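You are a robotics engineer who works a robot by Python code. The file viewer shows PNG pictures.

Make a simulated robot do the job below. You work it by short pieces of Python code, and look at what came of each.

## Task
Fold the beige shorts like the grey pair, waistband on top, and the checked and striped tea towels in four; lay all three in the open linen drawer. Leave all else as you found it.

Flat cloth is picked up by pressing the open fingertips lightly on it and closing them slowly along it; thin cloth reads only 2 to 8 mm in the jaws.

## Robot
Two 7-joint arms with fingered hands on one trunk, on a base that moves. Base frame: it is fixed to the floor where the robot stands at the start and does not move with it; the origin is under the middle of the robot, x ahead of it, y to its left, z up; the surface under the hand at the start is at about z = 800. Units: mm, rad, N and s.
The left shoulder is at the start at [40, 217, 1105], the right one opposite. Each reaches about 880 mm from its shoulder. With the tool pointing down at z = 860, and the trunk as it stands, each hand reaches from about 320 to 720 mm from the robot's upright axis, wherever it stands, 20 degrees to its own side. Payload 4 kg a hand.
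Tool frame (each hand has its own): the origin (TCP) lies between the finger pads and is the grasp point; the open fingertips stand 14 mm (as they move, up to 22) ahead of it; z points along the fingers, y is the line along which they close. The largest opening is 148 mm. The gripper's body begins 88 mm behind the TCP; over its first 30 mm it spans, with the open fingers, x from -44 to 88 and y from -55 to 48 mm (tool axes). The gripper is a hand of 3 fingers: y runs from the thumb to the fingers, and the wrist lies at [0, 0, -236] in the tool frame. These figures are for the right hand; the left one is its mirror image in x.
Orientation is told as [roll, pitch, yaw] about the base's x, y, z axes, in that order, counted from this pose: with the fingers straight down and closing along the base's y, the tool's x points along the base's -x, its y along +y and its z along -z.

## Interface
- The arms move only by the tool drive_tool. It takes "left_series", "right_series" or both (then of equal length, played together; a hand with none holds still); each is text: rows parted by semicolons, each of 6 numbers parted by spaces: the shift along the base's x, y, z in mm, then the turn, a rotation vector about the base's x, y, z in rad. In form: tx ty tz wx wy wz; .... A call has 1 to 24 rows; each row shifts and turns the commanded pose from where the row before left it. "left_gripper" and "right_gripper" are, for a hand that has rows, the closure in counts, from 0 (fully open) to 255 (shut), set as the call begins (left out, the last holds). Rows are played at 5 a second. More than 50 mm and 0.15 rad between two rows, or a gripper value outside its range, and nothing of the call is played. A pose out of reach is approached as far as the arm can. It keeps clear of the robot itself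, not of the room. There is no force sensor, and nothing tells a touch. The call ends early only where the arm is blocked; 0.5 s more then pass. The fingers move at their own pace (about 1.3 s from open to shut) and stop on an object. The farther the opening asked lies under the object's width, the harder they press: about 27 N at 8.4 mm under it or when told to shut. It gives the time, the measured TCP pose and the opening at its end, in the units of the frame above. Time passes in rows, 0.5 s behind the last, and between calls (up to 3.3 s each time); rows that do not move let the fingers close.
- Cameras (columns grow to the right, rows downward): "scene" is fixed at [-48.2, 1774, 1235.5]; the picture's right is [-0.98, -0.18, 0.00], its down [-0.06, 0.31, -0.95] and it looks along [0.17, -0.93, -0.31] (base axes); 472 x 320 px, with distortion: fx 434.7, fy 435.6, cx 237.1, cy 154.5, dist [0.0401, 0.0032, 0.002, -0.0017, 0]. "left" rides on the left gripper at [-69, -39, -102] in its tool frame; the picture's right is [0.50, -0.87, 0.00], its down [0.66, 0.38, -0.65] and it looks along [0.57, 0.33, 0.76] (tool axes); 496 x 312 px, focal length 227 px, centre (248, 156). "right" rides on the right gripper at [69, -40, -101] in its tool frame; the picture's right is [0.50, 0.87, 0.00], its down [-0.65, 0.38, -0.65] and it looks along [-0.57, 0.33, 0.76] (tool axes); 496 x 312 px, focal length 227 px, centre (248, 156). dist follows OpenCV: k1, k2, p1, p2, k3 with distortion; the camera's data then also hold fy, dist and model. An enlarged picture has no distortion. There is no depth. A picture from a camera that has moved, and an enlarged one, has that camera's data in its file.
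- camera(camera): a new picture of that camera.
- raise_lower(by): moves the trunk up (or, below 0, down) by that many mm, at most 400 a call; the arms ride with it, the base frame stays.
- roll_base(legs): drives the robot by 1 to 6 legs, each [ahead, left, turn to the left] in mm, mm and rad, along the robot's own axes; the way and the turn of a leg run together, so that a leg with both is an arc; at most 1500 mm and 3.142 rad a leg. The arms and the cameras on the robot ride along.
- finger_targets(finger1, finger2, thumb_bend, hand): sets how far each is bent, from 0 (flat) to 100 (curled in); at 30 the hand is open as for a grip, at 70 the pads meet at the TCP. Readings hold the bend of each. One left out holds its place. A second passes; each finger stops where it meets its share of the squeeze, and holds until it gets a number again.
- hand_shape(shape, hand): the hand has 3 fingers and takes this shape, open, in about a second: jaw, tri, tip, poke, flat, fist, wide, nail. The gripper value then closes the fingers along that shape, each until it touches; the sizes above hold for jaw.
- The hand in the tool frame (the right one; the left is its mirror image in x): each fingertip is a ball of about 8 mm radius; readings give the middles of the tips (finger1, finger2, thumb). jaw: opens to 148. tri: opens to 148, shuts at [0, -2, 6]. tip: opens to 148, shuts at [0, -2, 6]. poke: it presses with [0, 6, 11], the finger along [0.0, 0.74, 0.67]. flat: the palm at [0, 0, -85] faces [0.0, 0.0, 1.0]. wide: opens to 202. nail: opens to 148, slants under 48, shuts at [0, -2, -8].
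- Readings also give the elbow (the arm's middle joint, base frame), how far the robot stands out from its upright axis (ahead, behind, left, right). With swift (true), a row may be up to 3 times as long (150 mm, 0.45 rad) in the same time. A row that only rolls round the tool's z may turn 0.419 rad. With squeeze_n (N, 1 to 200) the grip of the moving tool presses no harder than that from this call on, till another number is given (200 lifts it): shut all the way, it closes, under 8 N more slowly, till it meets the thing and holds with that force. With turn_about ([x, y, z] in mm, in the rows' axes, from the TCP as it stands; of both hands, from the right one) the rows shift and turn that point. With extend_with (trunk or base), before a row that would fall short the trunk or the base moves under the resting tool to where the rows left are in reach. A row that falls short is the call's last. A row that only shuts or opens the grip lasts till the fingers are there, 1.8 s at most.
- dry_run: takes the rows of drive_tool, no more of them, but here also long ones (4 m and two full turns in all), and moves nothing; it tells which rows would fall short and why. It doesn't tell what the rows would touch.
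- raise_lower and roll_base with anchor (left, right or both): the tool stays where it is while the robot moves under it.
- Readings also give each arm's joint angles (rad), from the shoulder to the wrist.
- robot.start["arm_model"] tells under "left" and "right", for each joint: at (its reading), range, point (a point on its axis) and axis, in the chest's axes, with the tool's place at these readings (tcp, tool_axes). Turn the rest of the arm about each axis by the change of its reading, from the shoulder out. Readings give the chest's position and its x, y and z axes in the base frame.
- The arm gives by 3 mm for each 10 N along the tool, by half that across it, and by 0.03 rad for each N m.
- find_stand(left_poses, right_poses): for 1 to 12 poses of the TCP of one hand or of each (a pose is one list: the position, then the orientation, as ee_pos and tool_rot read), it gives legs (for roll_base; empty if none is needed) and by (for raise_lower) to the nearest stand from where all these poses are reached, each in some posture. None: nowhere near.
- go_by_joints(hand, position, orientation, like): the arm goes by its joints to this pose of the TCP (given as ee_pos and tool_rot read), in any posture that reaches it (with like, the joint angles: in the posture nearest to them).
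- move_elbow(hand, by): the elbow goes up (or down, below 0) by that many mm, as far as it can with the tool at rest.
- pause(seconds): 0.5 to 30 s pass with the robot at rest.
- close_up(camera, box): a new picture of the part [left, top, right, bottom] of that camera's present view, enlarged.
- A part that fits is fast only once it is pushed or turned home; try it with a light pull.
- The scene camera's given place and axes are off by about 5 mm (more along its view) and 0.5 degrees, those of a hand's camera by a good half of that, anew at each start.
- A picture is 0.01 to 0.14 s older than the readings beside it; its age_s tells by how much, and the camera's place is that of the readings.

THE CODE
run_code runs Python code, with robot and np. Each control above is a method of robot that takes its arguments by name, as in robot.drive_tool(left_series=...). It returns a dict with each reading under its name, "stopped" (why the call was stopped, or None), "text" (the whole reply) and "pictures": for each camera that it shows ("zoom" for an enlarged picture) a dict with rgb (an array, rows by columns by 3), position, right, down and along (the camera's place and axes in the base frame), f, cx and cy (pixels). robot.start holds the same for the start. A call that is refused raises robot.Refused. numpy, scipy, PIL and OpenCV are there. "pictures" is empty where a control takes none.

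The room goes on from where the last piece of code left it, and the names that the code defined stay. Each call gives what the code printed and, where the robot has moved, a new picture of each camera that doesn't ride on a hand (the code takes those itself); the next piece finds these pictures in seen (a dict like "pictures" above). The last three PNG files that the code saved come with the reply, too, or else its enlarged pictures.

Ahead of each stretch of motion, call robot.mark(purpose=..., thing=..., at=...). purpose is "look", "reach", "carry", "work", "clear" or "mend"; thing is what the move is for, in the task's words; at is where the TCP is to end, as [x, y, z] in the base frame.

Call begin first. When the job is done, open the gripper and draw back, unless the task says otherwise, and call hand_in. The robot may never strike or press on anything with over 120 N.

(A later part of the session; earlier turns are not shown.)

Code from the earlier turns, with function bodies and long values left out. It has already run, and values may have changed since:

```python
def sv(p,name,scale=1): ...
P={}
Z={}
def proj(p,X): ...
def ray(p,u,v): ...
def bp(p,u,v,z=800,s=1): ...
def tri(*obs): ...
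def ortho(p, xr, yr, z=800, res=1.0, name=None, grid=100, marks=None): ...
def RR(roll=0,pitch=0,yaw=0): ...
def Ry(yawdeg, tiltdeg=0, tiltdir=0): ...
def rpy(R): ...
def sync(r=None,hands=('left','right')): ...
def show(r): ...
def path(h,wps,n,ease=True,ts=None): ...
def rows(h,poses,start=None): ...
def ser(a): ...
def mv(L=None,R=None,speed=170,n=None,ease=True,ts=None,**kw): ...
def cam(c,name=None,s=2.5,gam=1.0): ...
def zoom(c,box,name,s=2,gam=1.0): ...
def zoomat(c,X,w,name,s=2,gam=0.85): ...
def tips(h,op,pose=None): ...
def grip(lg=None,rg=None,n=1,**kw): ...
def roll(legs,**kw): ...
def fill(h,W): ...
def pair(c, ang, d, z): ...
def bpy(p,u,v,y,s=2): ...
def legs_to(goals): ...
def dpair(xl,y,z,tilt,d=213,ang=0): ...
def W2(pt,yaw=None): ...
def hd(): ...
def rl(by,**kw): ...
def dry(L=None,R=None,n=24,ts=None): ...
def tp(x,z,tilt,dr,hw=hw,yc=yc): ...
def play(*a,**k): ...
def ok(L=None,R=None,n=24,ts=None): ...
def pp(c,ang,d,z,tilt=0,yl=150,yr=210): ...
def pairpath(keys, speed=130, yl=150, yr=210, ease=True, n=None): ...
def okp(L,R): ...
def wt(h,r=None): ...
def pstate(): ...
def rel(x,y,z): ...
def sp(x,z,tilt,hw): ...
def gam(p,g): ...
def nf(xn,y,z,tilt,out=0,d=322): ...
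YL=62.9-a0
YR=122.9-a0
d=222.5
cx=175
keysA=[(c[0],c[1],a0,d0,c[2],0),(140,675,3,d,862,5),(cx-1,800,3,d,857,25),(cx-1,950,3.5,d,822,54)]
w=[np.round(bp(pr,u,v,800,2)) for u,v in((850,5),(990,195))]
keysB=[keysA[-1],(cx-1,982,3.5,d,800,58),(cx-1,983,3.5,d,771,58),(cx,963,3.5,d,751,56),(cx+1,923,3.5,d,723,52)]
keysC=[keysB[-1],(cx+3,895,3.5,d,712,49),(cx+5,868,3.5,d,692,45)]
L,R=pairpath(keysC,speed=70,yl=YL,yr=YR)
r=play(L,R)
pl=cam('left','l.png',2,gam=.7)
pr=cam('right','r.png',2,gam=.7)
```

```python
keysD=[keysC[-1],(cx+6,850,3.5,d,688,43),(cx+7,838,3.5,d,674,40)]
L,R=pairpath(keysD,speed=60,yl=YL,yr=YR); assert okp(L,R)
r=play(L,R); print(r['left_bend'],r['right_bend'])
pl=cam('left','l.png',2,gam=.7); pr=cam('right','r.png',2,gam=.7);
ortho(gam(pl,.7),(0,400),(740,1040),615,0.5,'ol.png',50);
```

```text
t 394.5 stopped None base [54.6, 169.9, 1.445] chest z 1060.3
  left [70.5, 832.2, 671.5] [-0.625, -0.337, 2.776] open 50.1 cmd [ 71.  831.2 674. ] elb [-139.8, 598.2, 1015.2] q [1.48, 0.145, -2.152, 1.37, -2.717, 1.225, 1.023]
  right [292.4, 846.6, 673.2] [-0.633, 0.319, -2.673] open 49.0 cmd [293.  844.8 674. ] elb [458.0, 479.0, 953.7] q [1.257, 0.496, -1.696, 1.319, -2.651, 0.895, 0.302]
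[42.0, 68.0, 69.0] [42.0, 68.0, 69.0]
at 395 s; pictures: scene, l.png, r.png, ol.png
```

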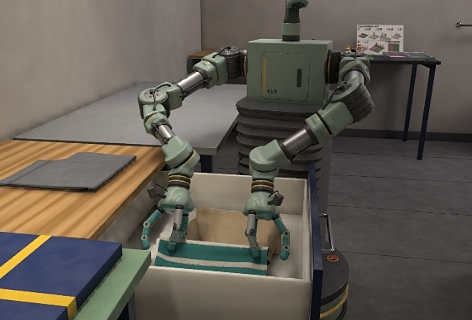

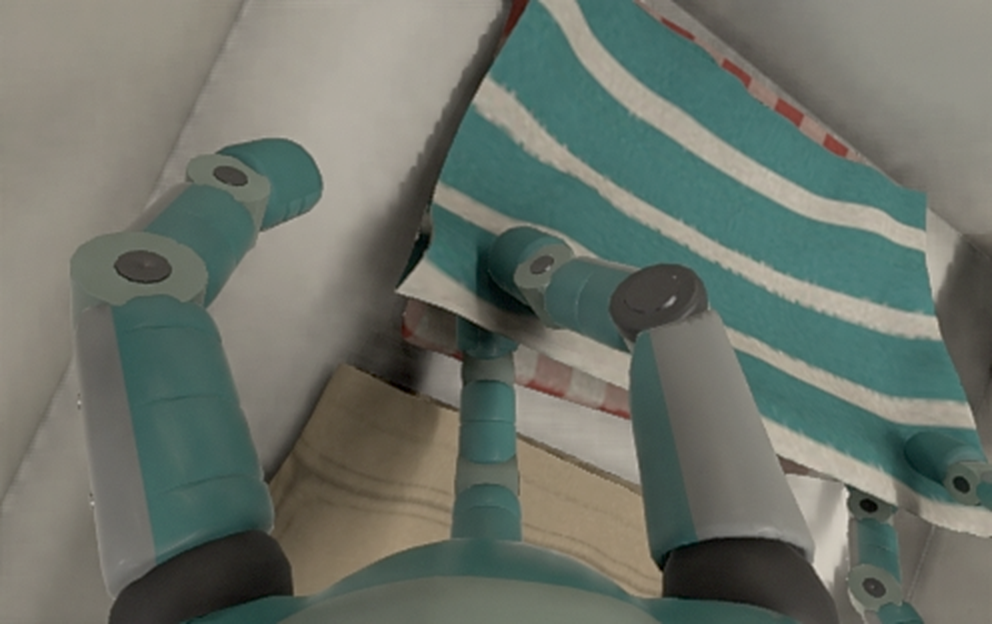

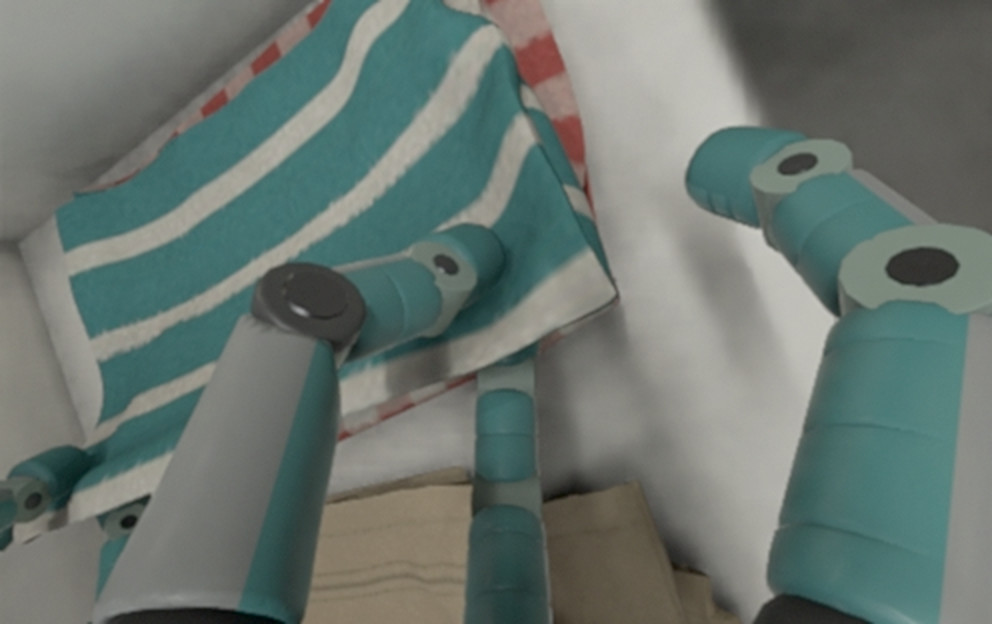

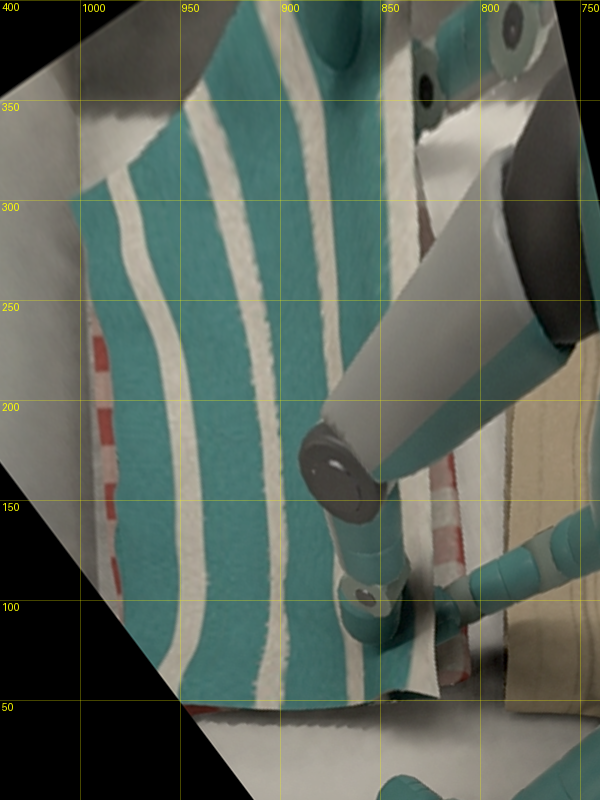

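```python
keysE=[keysD[-1],(cx+8,831,3.5,d,651,28)]
L,R=pairpath(keysE,speed=60,yl=YL,yr=YR); assert okp(L,R)
r=play(L,R)
robot.mark(purpose='clear',thing='striped tea towel',at=[72,790,810])
for h in ('left','right'):
    r=robot.finger_targets(hand=h,finger2=57,thumb_bend=46); show(r)
keys=[keysE[-1],(cx+8,806,3.5,d,672,28),(cx+7,785,3.5,d,725,33),(cx+2,800,3.5,d,815,42)]
L,R=pairpath(keys,speed=130,yl=YL,yr=YR); assert okp(L,R)
r=play(L,R)
pl=cam('left','l.png',2,gam=.75); pr=cam('right','r.png',2,gam=.75); zoom('scene',[130,180,330,310],'z',2,gam=.8);
```

```text
t 396.6 stopped None base [54.6, 169.9, 1.445] chest z 1060.3
  left [72.9, 824.5, 647.2] [-0.425, -0.241, 2.719] open 49.9 cmd [ 72.  824.2 651. ] elb [-135.8, 597.4, 998.7] q [1.44, 0.141, -2.073, 1.215, -2.4, 1.136, 0.752]
  right [294.5, 840.9, 650.7] [-0.431, 0.229, -2.621] open 48.7 cmd [294.  837.8 651. ] elb [430.8, 497.9, 964.1] q [1.299, 0.407, -1.74, 1.126, -2.3, 0.963, 0.0]
t 397.8 stopped None base [54.6, 169.9, 1.445] chest z 1060.3
  left [72.7, 825.0, 647.6] [-0.429, -0.242, 2.721] open 82.2 cmd [ 72.  824.2 651. ] elb [-135.8, 597.4, 998.7] q [1.442, 0.141, -2.073, 1.215, -2.4, 1.138, 0.752]
  right [294.8, 841.0, 650.7] [-0.431, 0.229, -2.621] open 48.7 cmd [294.  837.8 651. ] elb [430.8, 497.9, 964.1] q [1.299, 0.407, -1.74, 1.126, -2.3, 0.965, 0.0]
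t 399.0 stopped None base [54.6, 169.9, 1.445] chest z 1060.3
  left [72.8, 824.9, 647.6] [-0.429, -0.242, 2.721] open 82.7 cmd [ 72.  824.2 651. ] elb [-135.8, 597.4, 998.7] q [1.442, 0.141, -2.073, 1.215, -2.4, 1.138, 0.752]
  right [294.8, 841.0, 650.7] [-0.431, 0.229, -2.621] open 81.4 cmd [294.  837.8 651. ] elb [430.8, 497.9, 964.1] q [1.299, 0.407, -1.74, 1.126, -2.3, 0.965, 0.0]
t 401.0 stopped None base [54.6, 169.8, 1.445] chest z 1062.0
  left [67.0, 793.3, 815.6] [-0.656, -0.348, 2.787] open 82.7 cmd [ 66.  793.2 815. ] elb [-167.9, 597.3, 1129.5] q [1.801, 0.222, -2.128, 1.761, -2.63, 1.443, 1.028]
  right [289.0, 806.8, 811.7] [-0.661, 0.329, -2.684] open 81.5 cmd [288.  806.8 815. ] elb [506.3, 467.8, 1043.6] q [1.525, 0.644, -1.735, 1.728, -2.635, 1.171, 0.339]
at 401 s; pictures: scene, l.png, r.png, z.png
```

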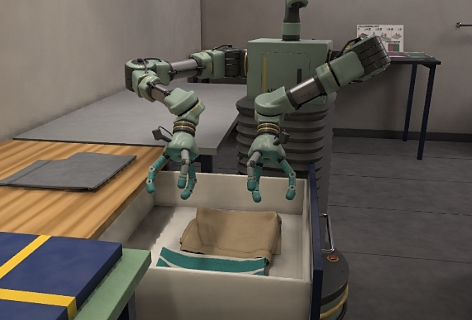

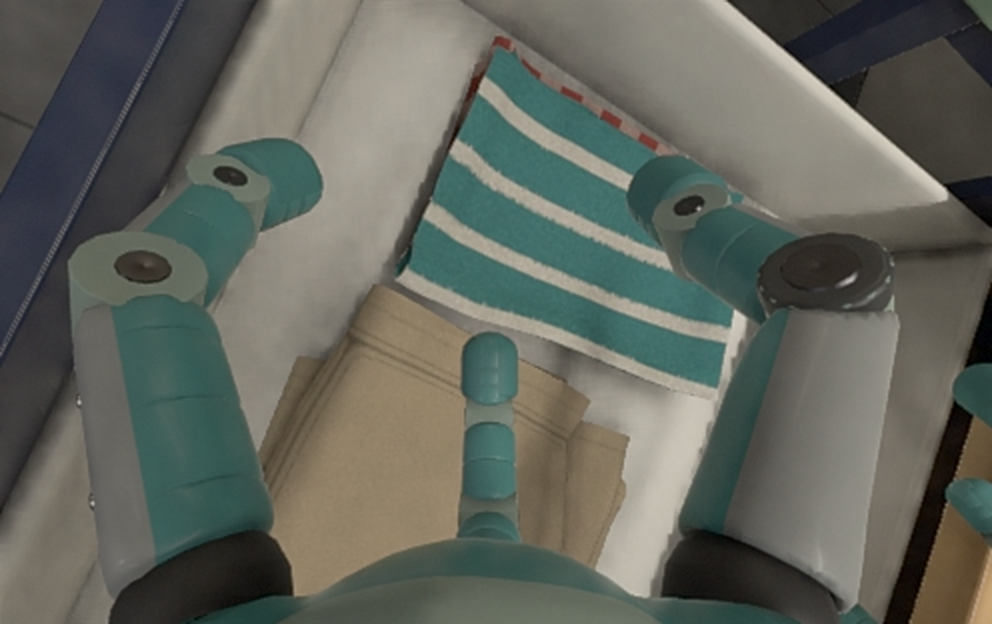

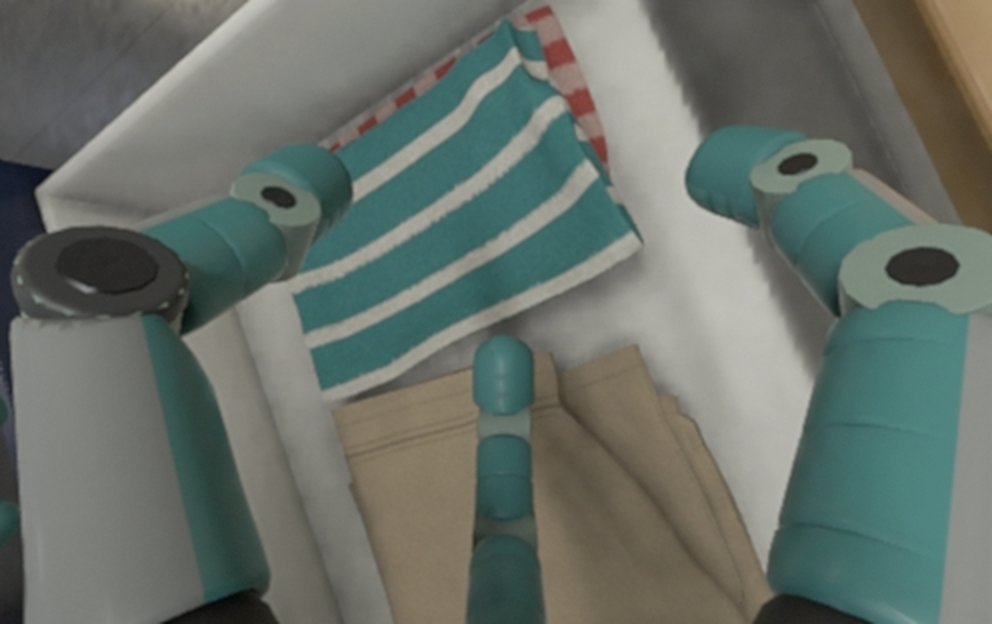

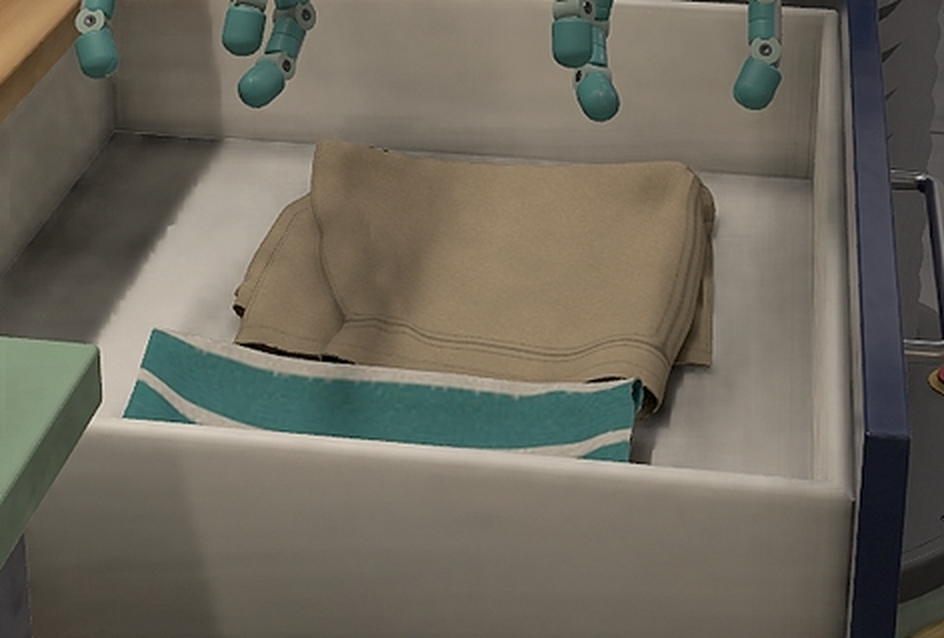

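```python
z=Z['z']
zr=zoom('right',[140,0,340,205],'zr',2.2,gam=.6)
zl=zoom('left',[185,10,385,205],'zl',2.2,gam=.65)
print('right end',tri((pl,714,398,2),(pr,642,243,2)),tri((z,155,329,2),(pr,642,243,2)))
print('left end',tri((pl,397,280,2),(pr,327,399,2)),tri((z,637,381,2),(pl,397,280,2)))
print('far right peak',tri((pl,741,196,2),(pr,505,20,2)))
print('5th stripe right',tri((pl,727,335,2),(pr,592,168,2)),'left',tri((pl,427,212,2),(pr,307,340,2)))
```

```text
right end (array([326.61677318, 821.25433986, 646.25798492]), [0.5, 0.5]) (array([326.33850672, 820.11434205, 651.78665252]), [0.4, 0.4])
left end (array([ 57.19493863, 795.3901247 , 634.69805045]), [0.1, 0.1]) (array([ 58.83296875, 795.43667083, 633.75766857]), [1.5, 1.5])
far right peak (array([293.97043576, 998.69920676, 624.66363207]), [2.2, 2.2])
5th stripe right (array([314.83477976, 874.00919595, 646.41919045]), [0.7, 0.7]) left (array([ 55.35652343, 845.92613307, 633.77397096]), [1.1, 1.1])
at 401 s; pictures: zr.png, zl.png
```

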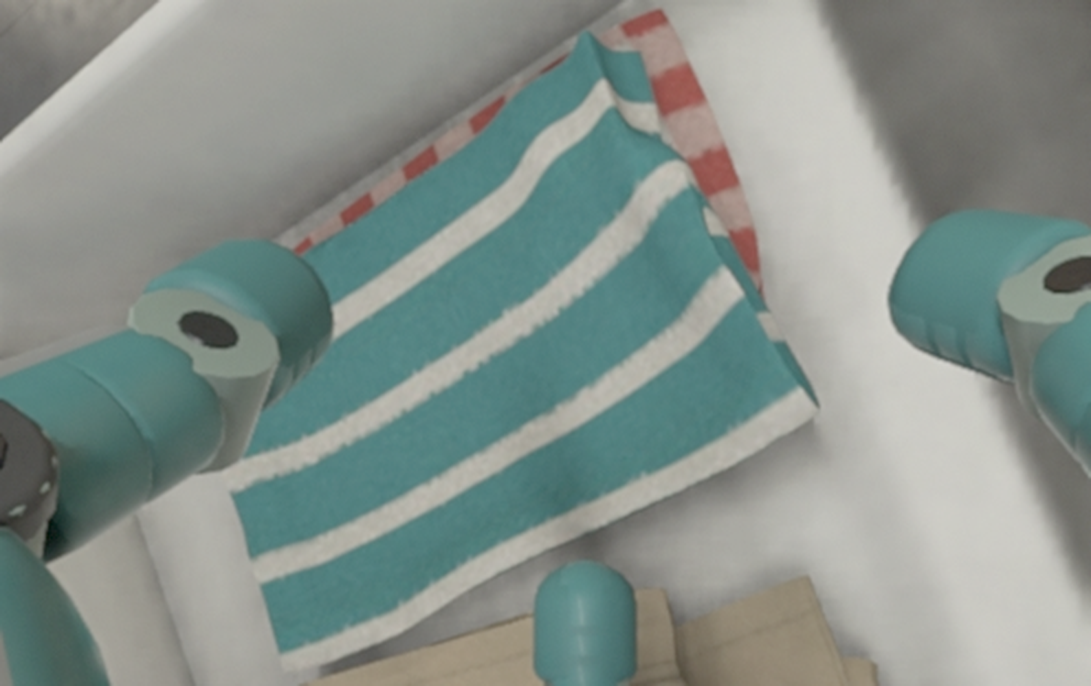

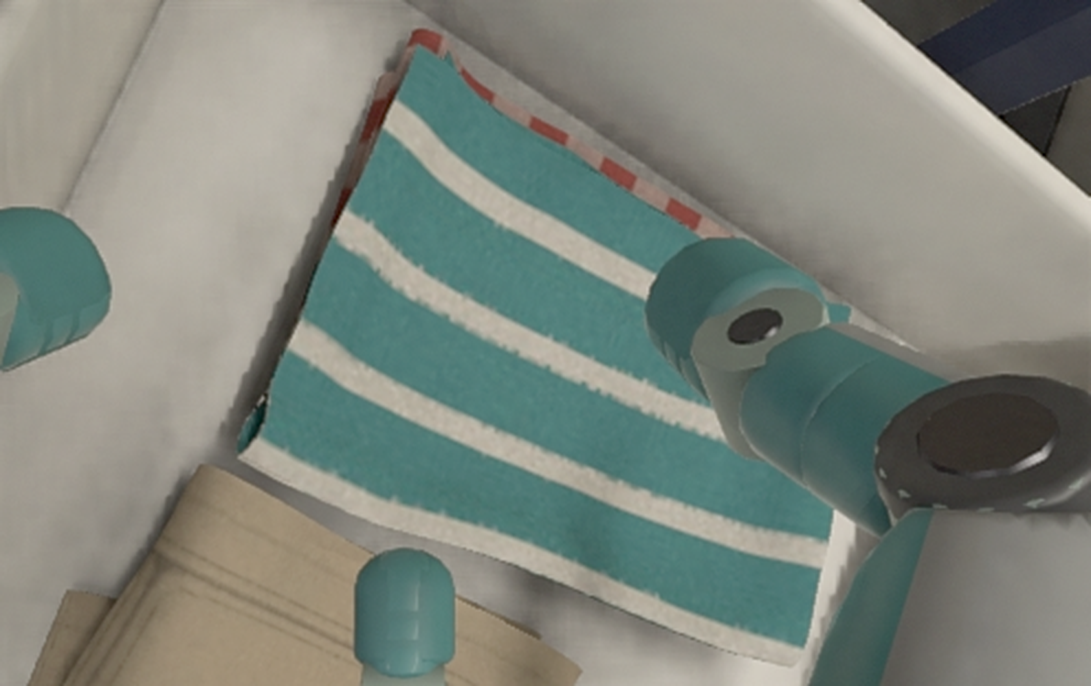

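```python
robot.mark(purpose='clear',thing='linen drawer',at=[20,660,980])
L=[((55,770,880),Ry(156,33,90)),((10,670,985),Ry(156,15,90))]
R=[((285,780,880),Ry(214,33,90)),((290,660,985),Ry(212,15,90))]
assert ok(L,R)
r=mv(L,R,speed=170,lg=0,rg=0)
pl=cam('left','l.png',2,gam=.75); cam('scene','s.png',2)
from PIL import Image
a=np.asarray(robot.start['pictures']['scene']['rgb']).astype(np.uint8); b=np.asarray(P['scene']['rgb']).astype(np.uint8)
Image.fromarray(np.vstack([a,b])).resize((944,1280),Image.BICUBIC).save('cmp.png')
pr=cam('right','r.png',2,gam=.75)
```

```text
t 403.0 stopped None base [54.6, 169.8, 1.445] chest z 1059.3
  left [9.4, 671.7, 983.7] [-0.239, -0.106, 2.733] open 147.5 cmd [ 10. 670. 985.] elb [-260.6, 540.8, 1238.4] q [2.149, 0.475, -1.847, 1.89, -1.857, 1.676, 0.548]
  right [290.3, 660.4, 985.1] [-0.228, 0.132, -2.6] open 147.8 cmd [290. 660. 985.] elb [512.9, 426.6, 1193.6] q [2.046, 0.684, -1.737, 1.857, -1.953, 1.758, -0.068]
at 403 s; pictures: scene, s.png, cmp.png, r.png
```

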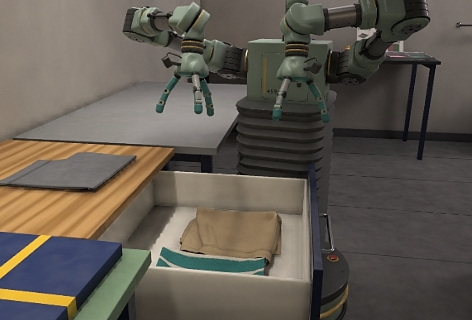

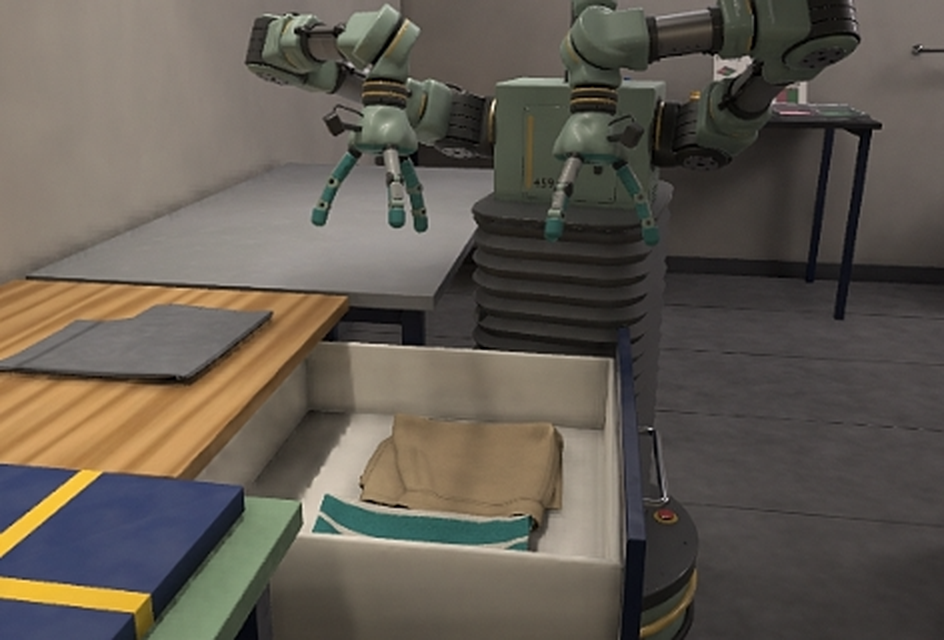

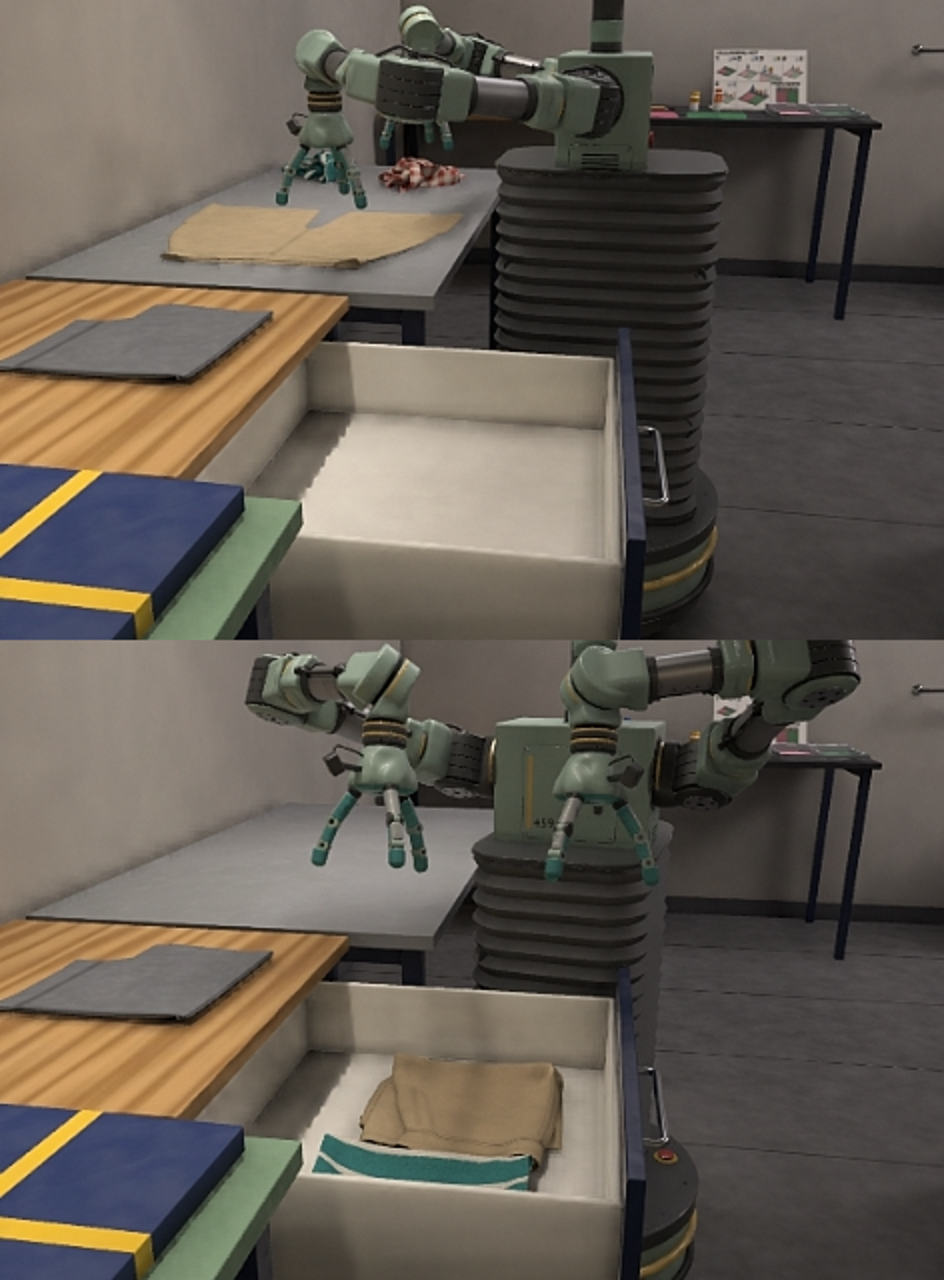

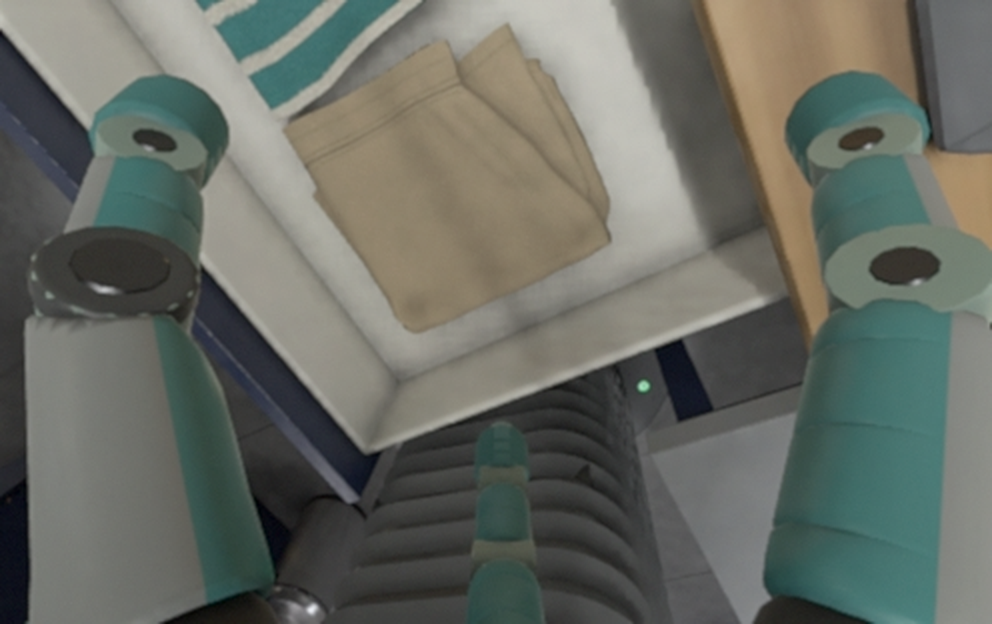

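Request:
hand_in()

```text
Handed in.
```

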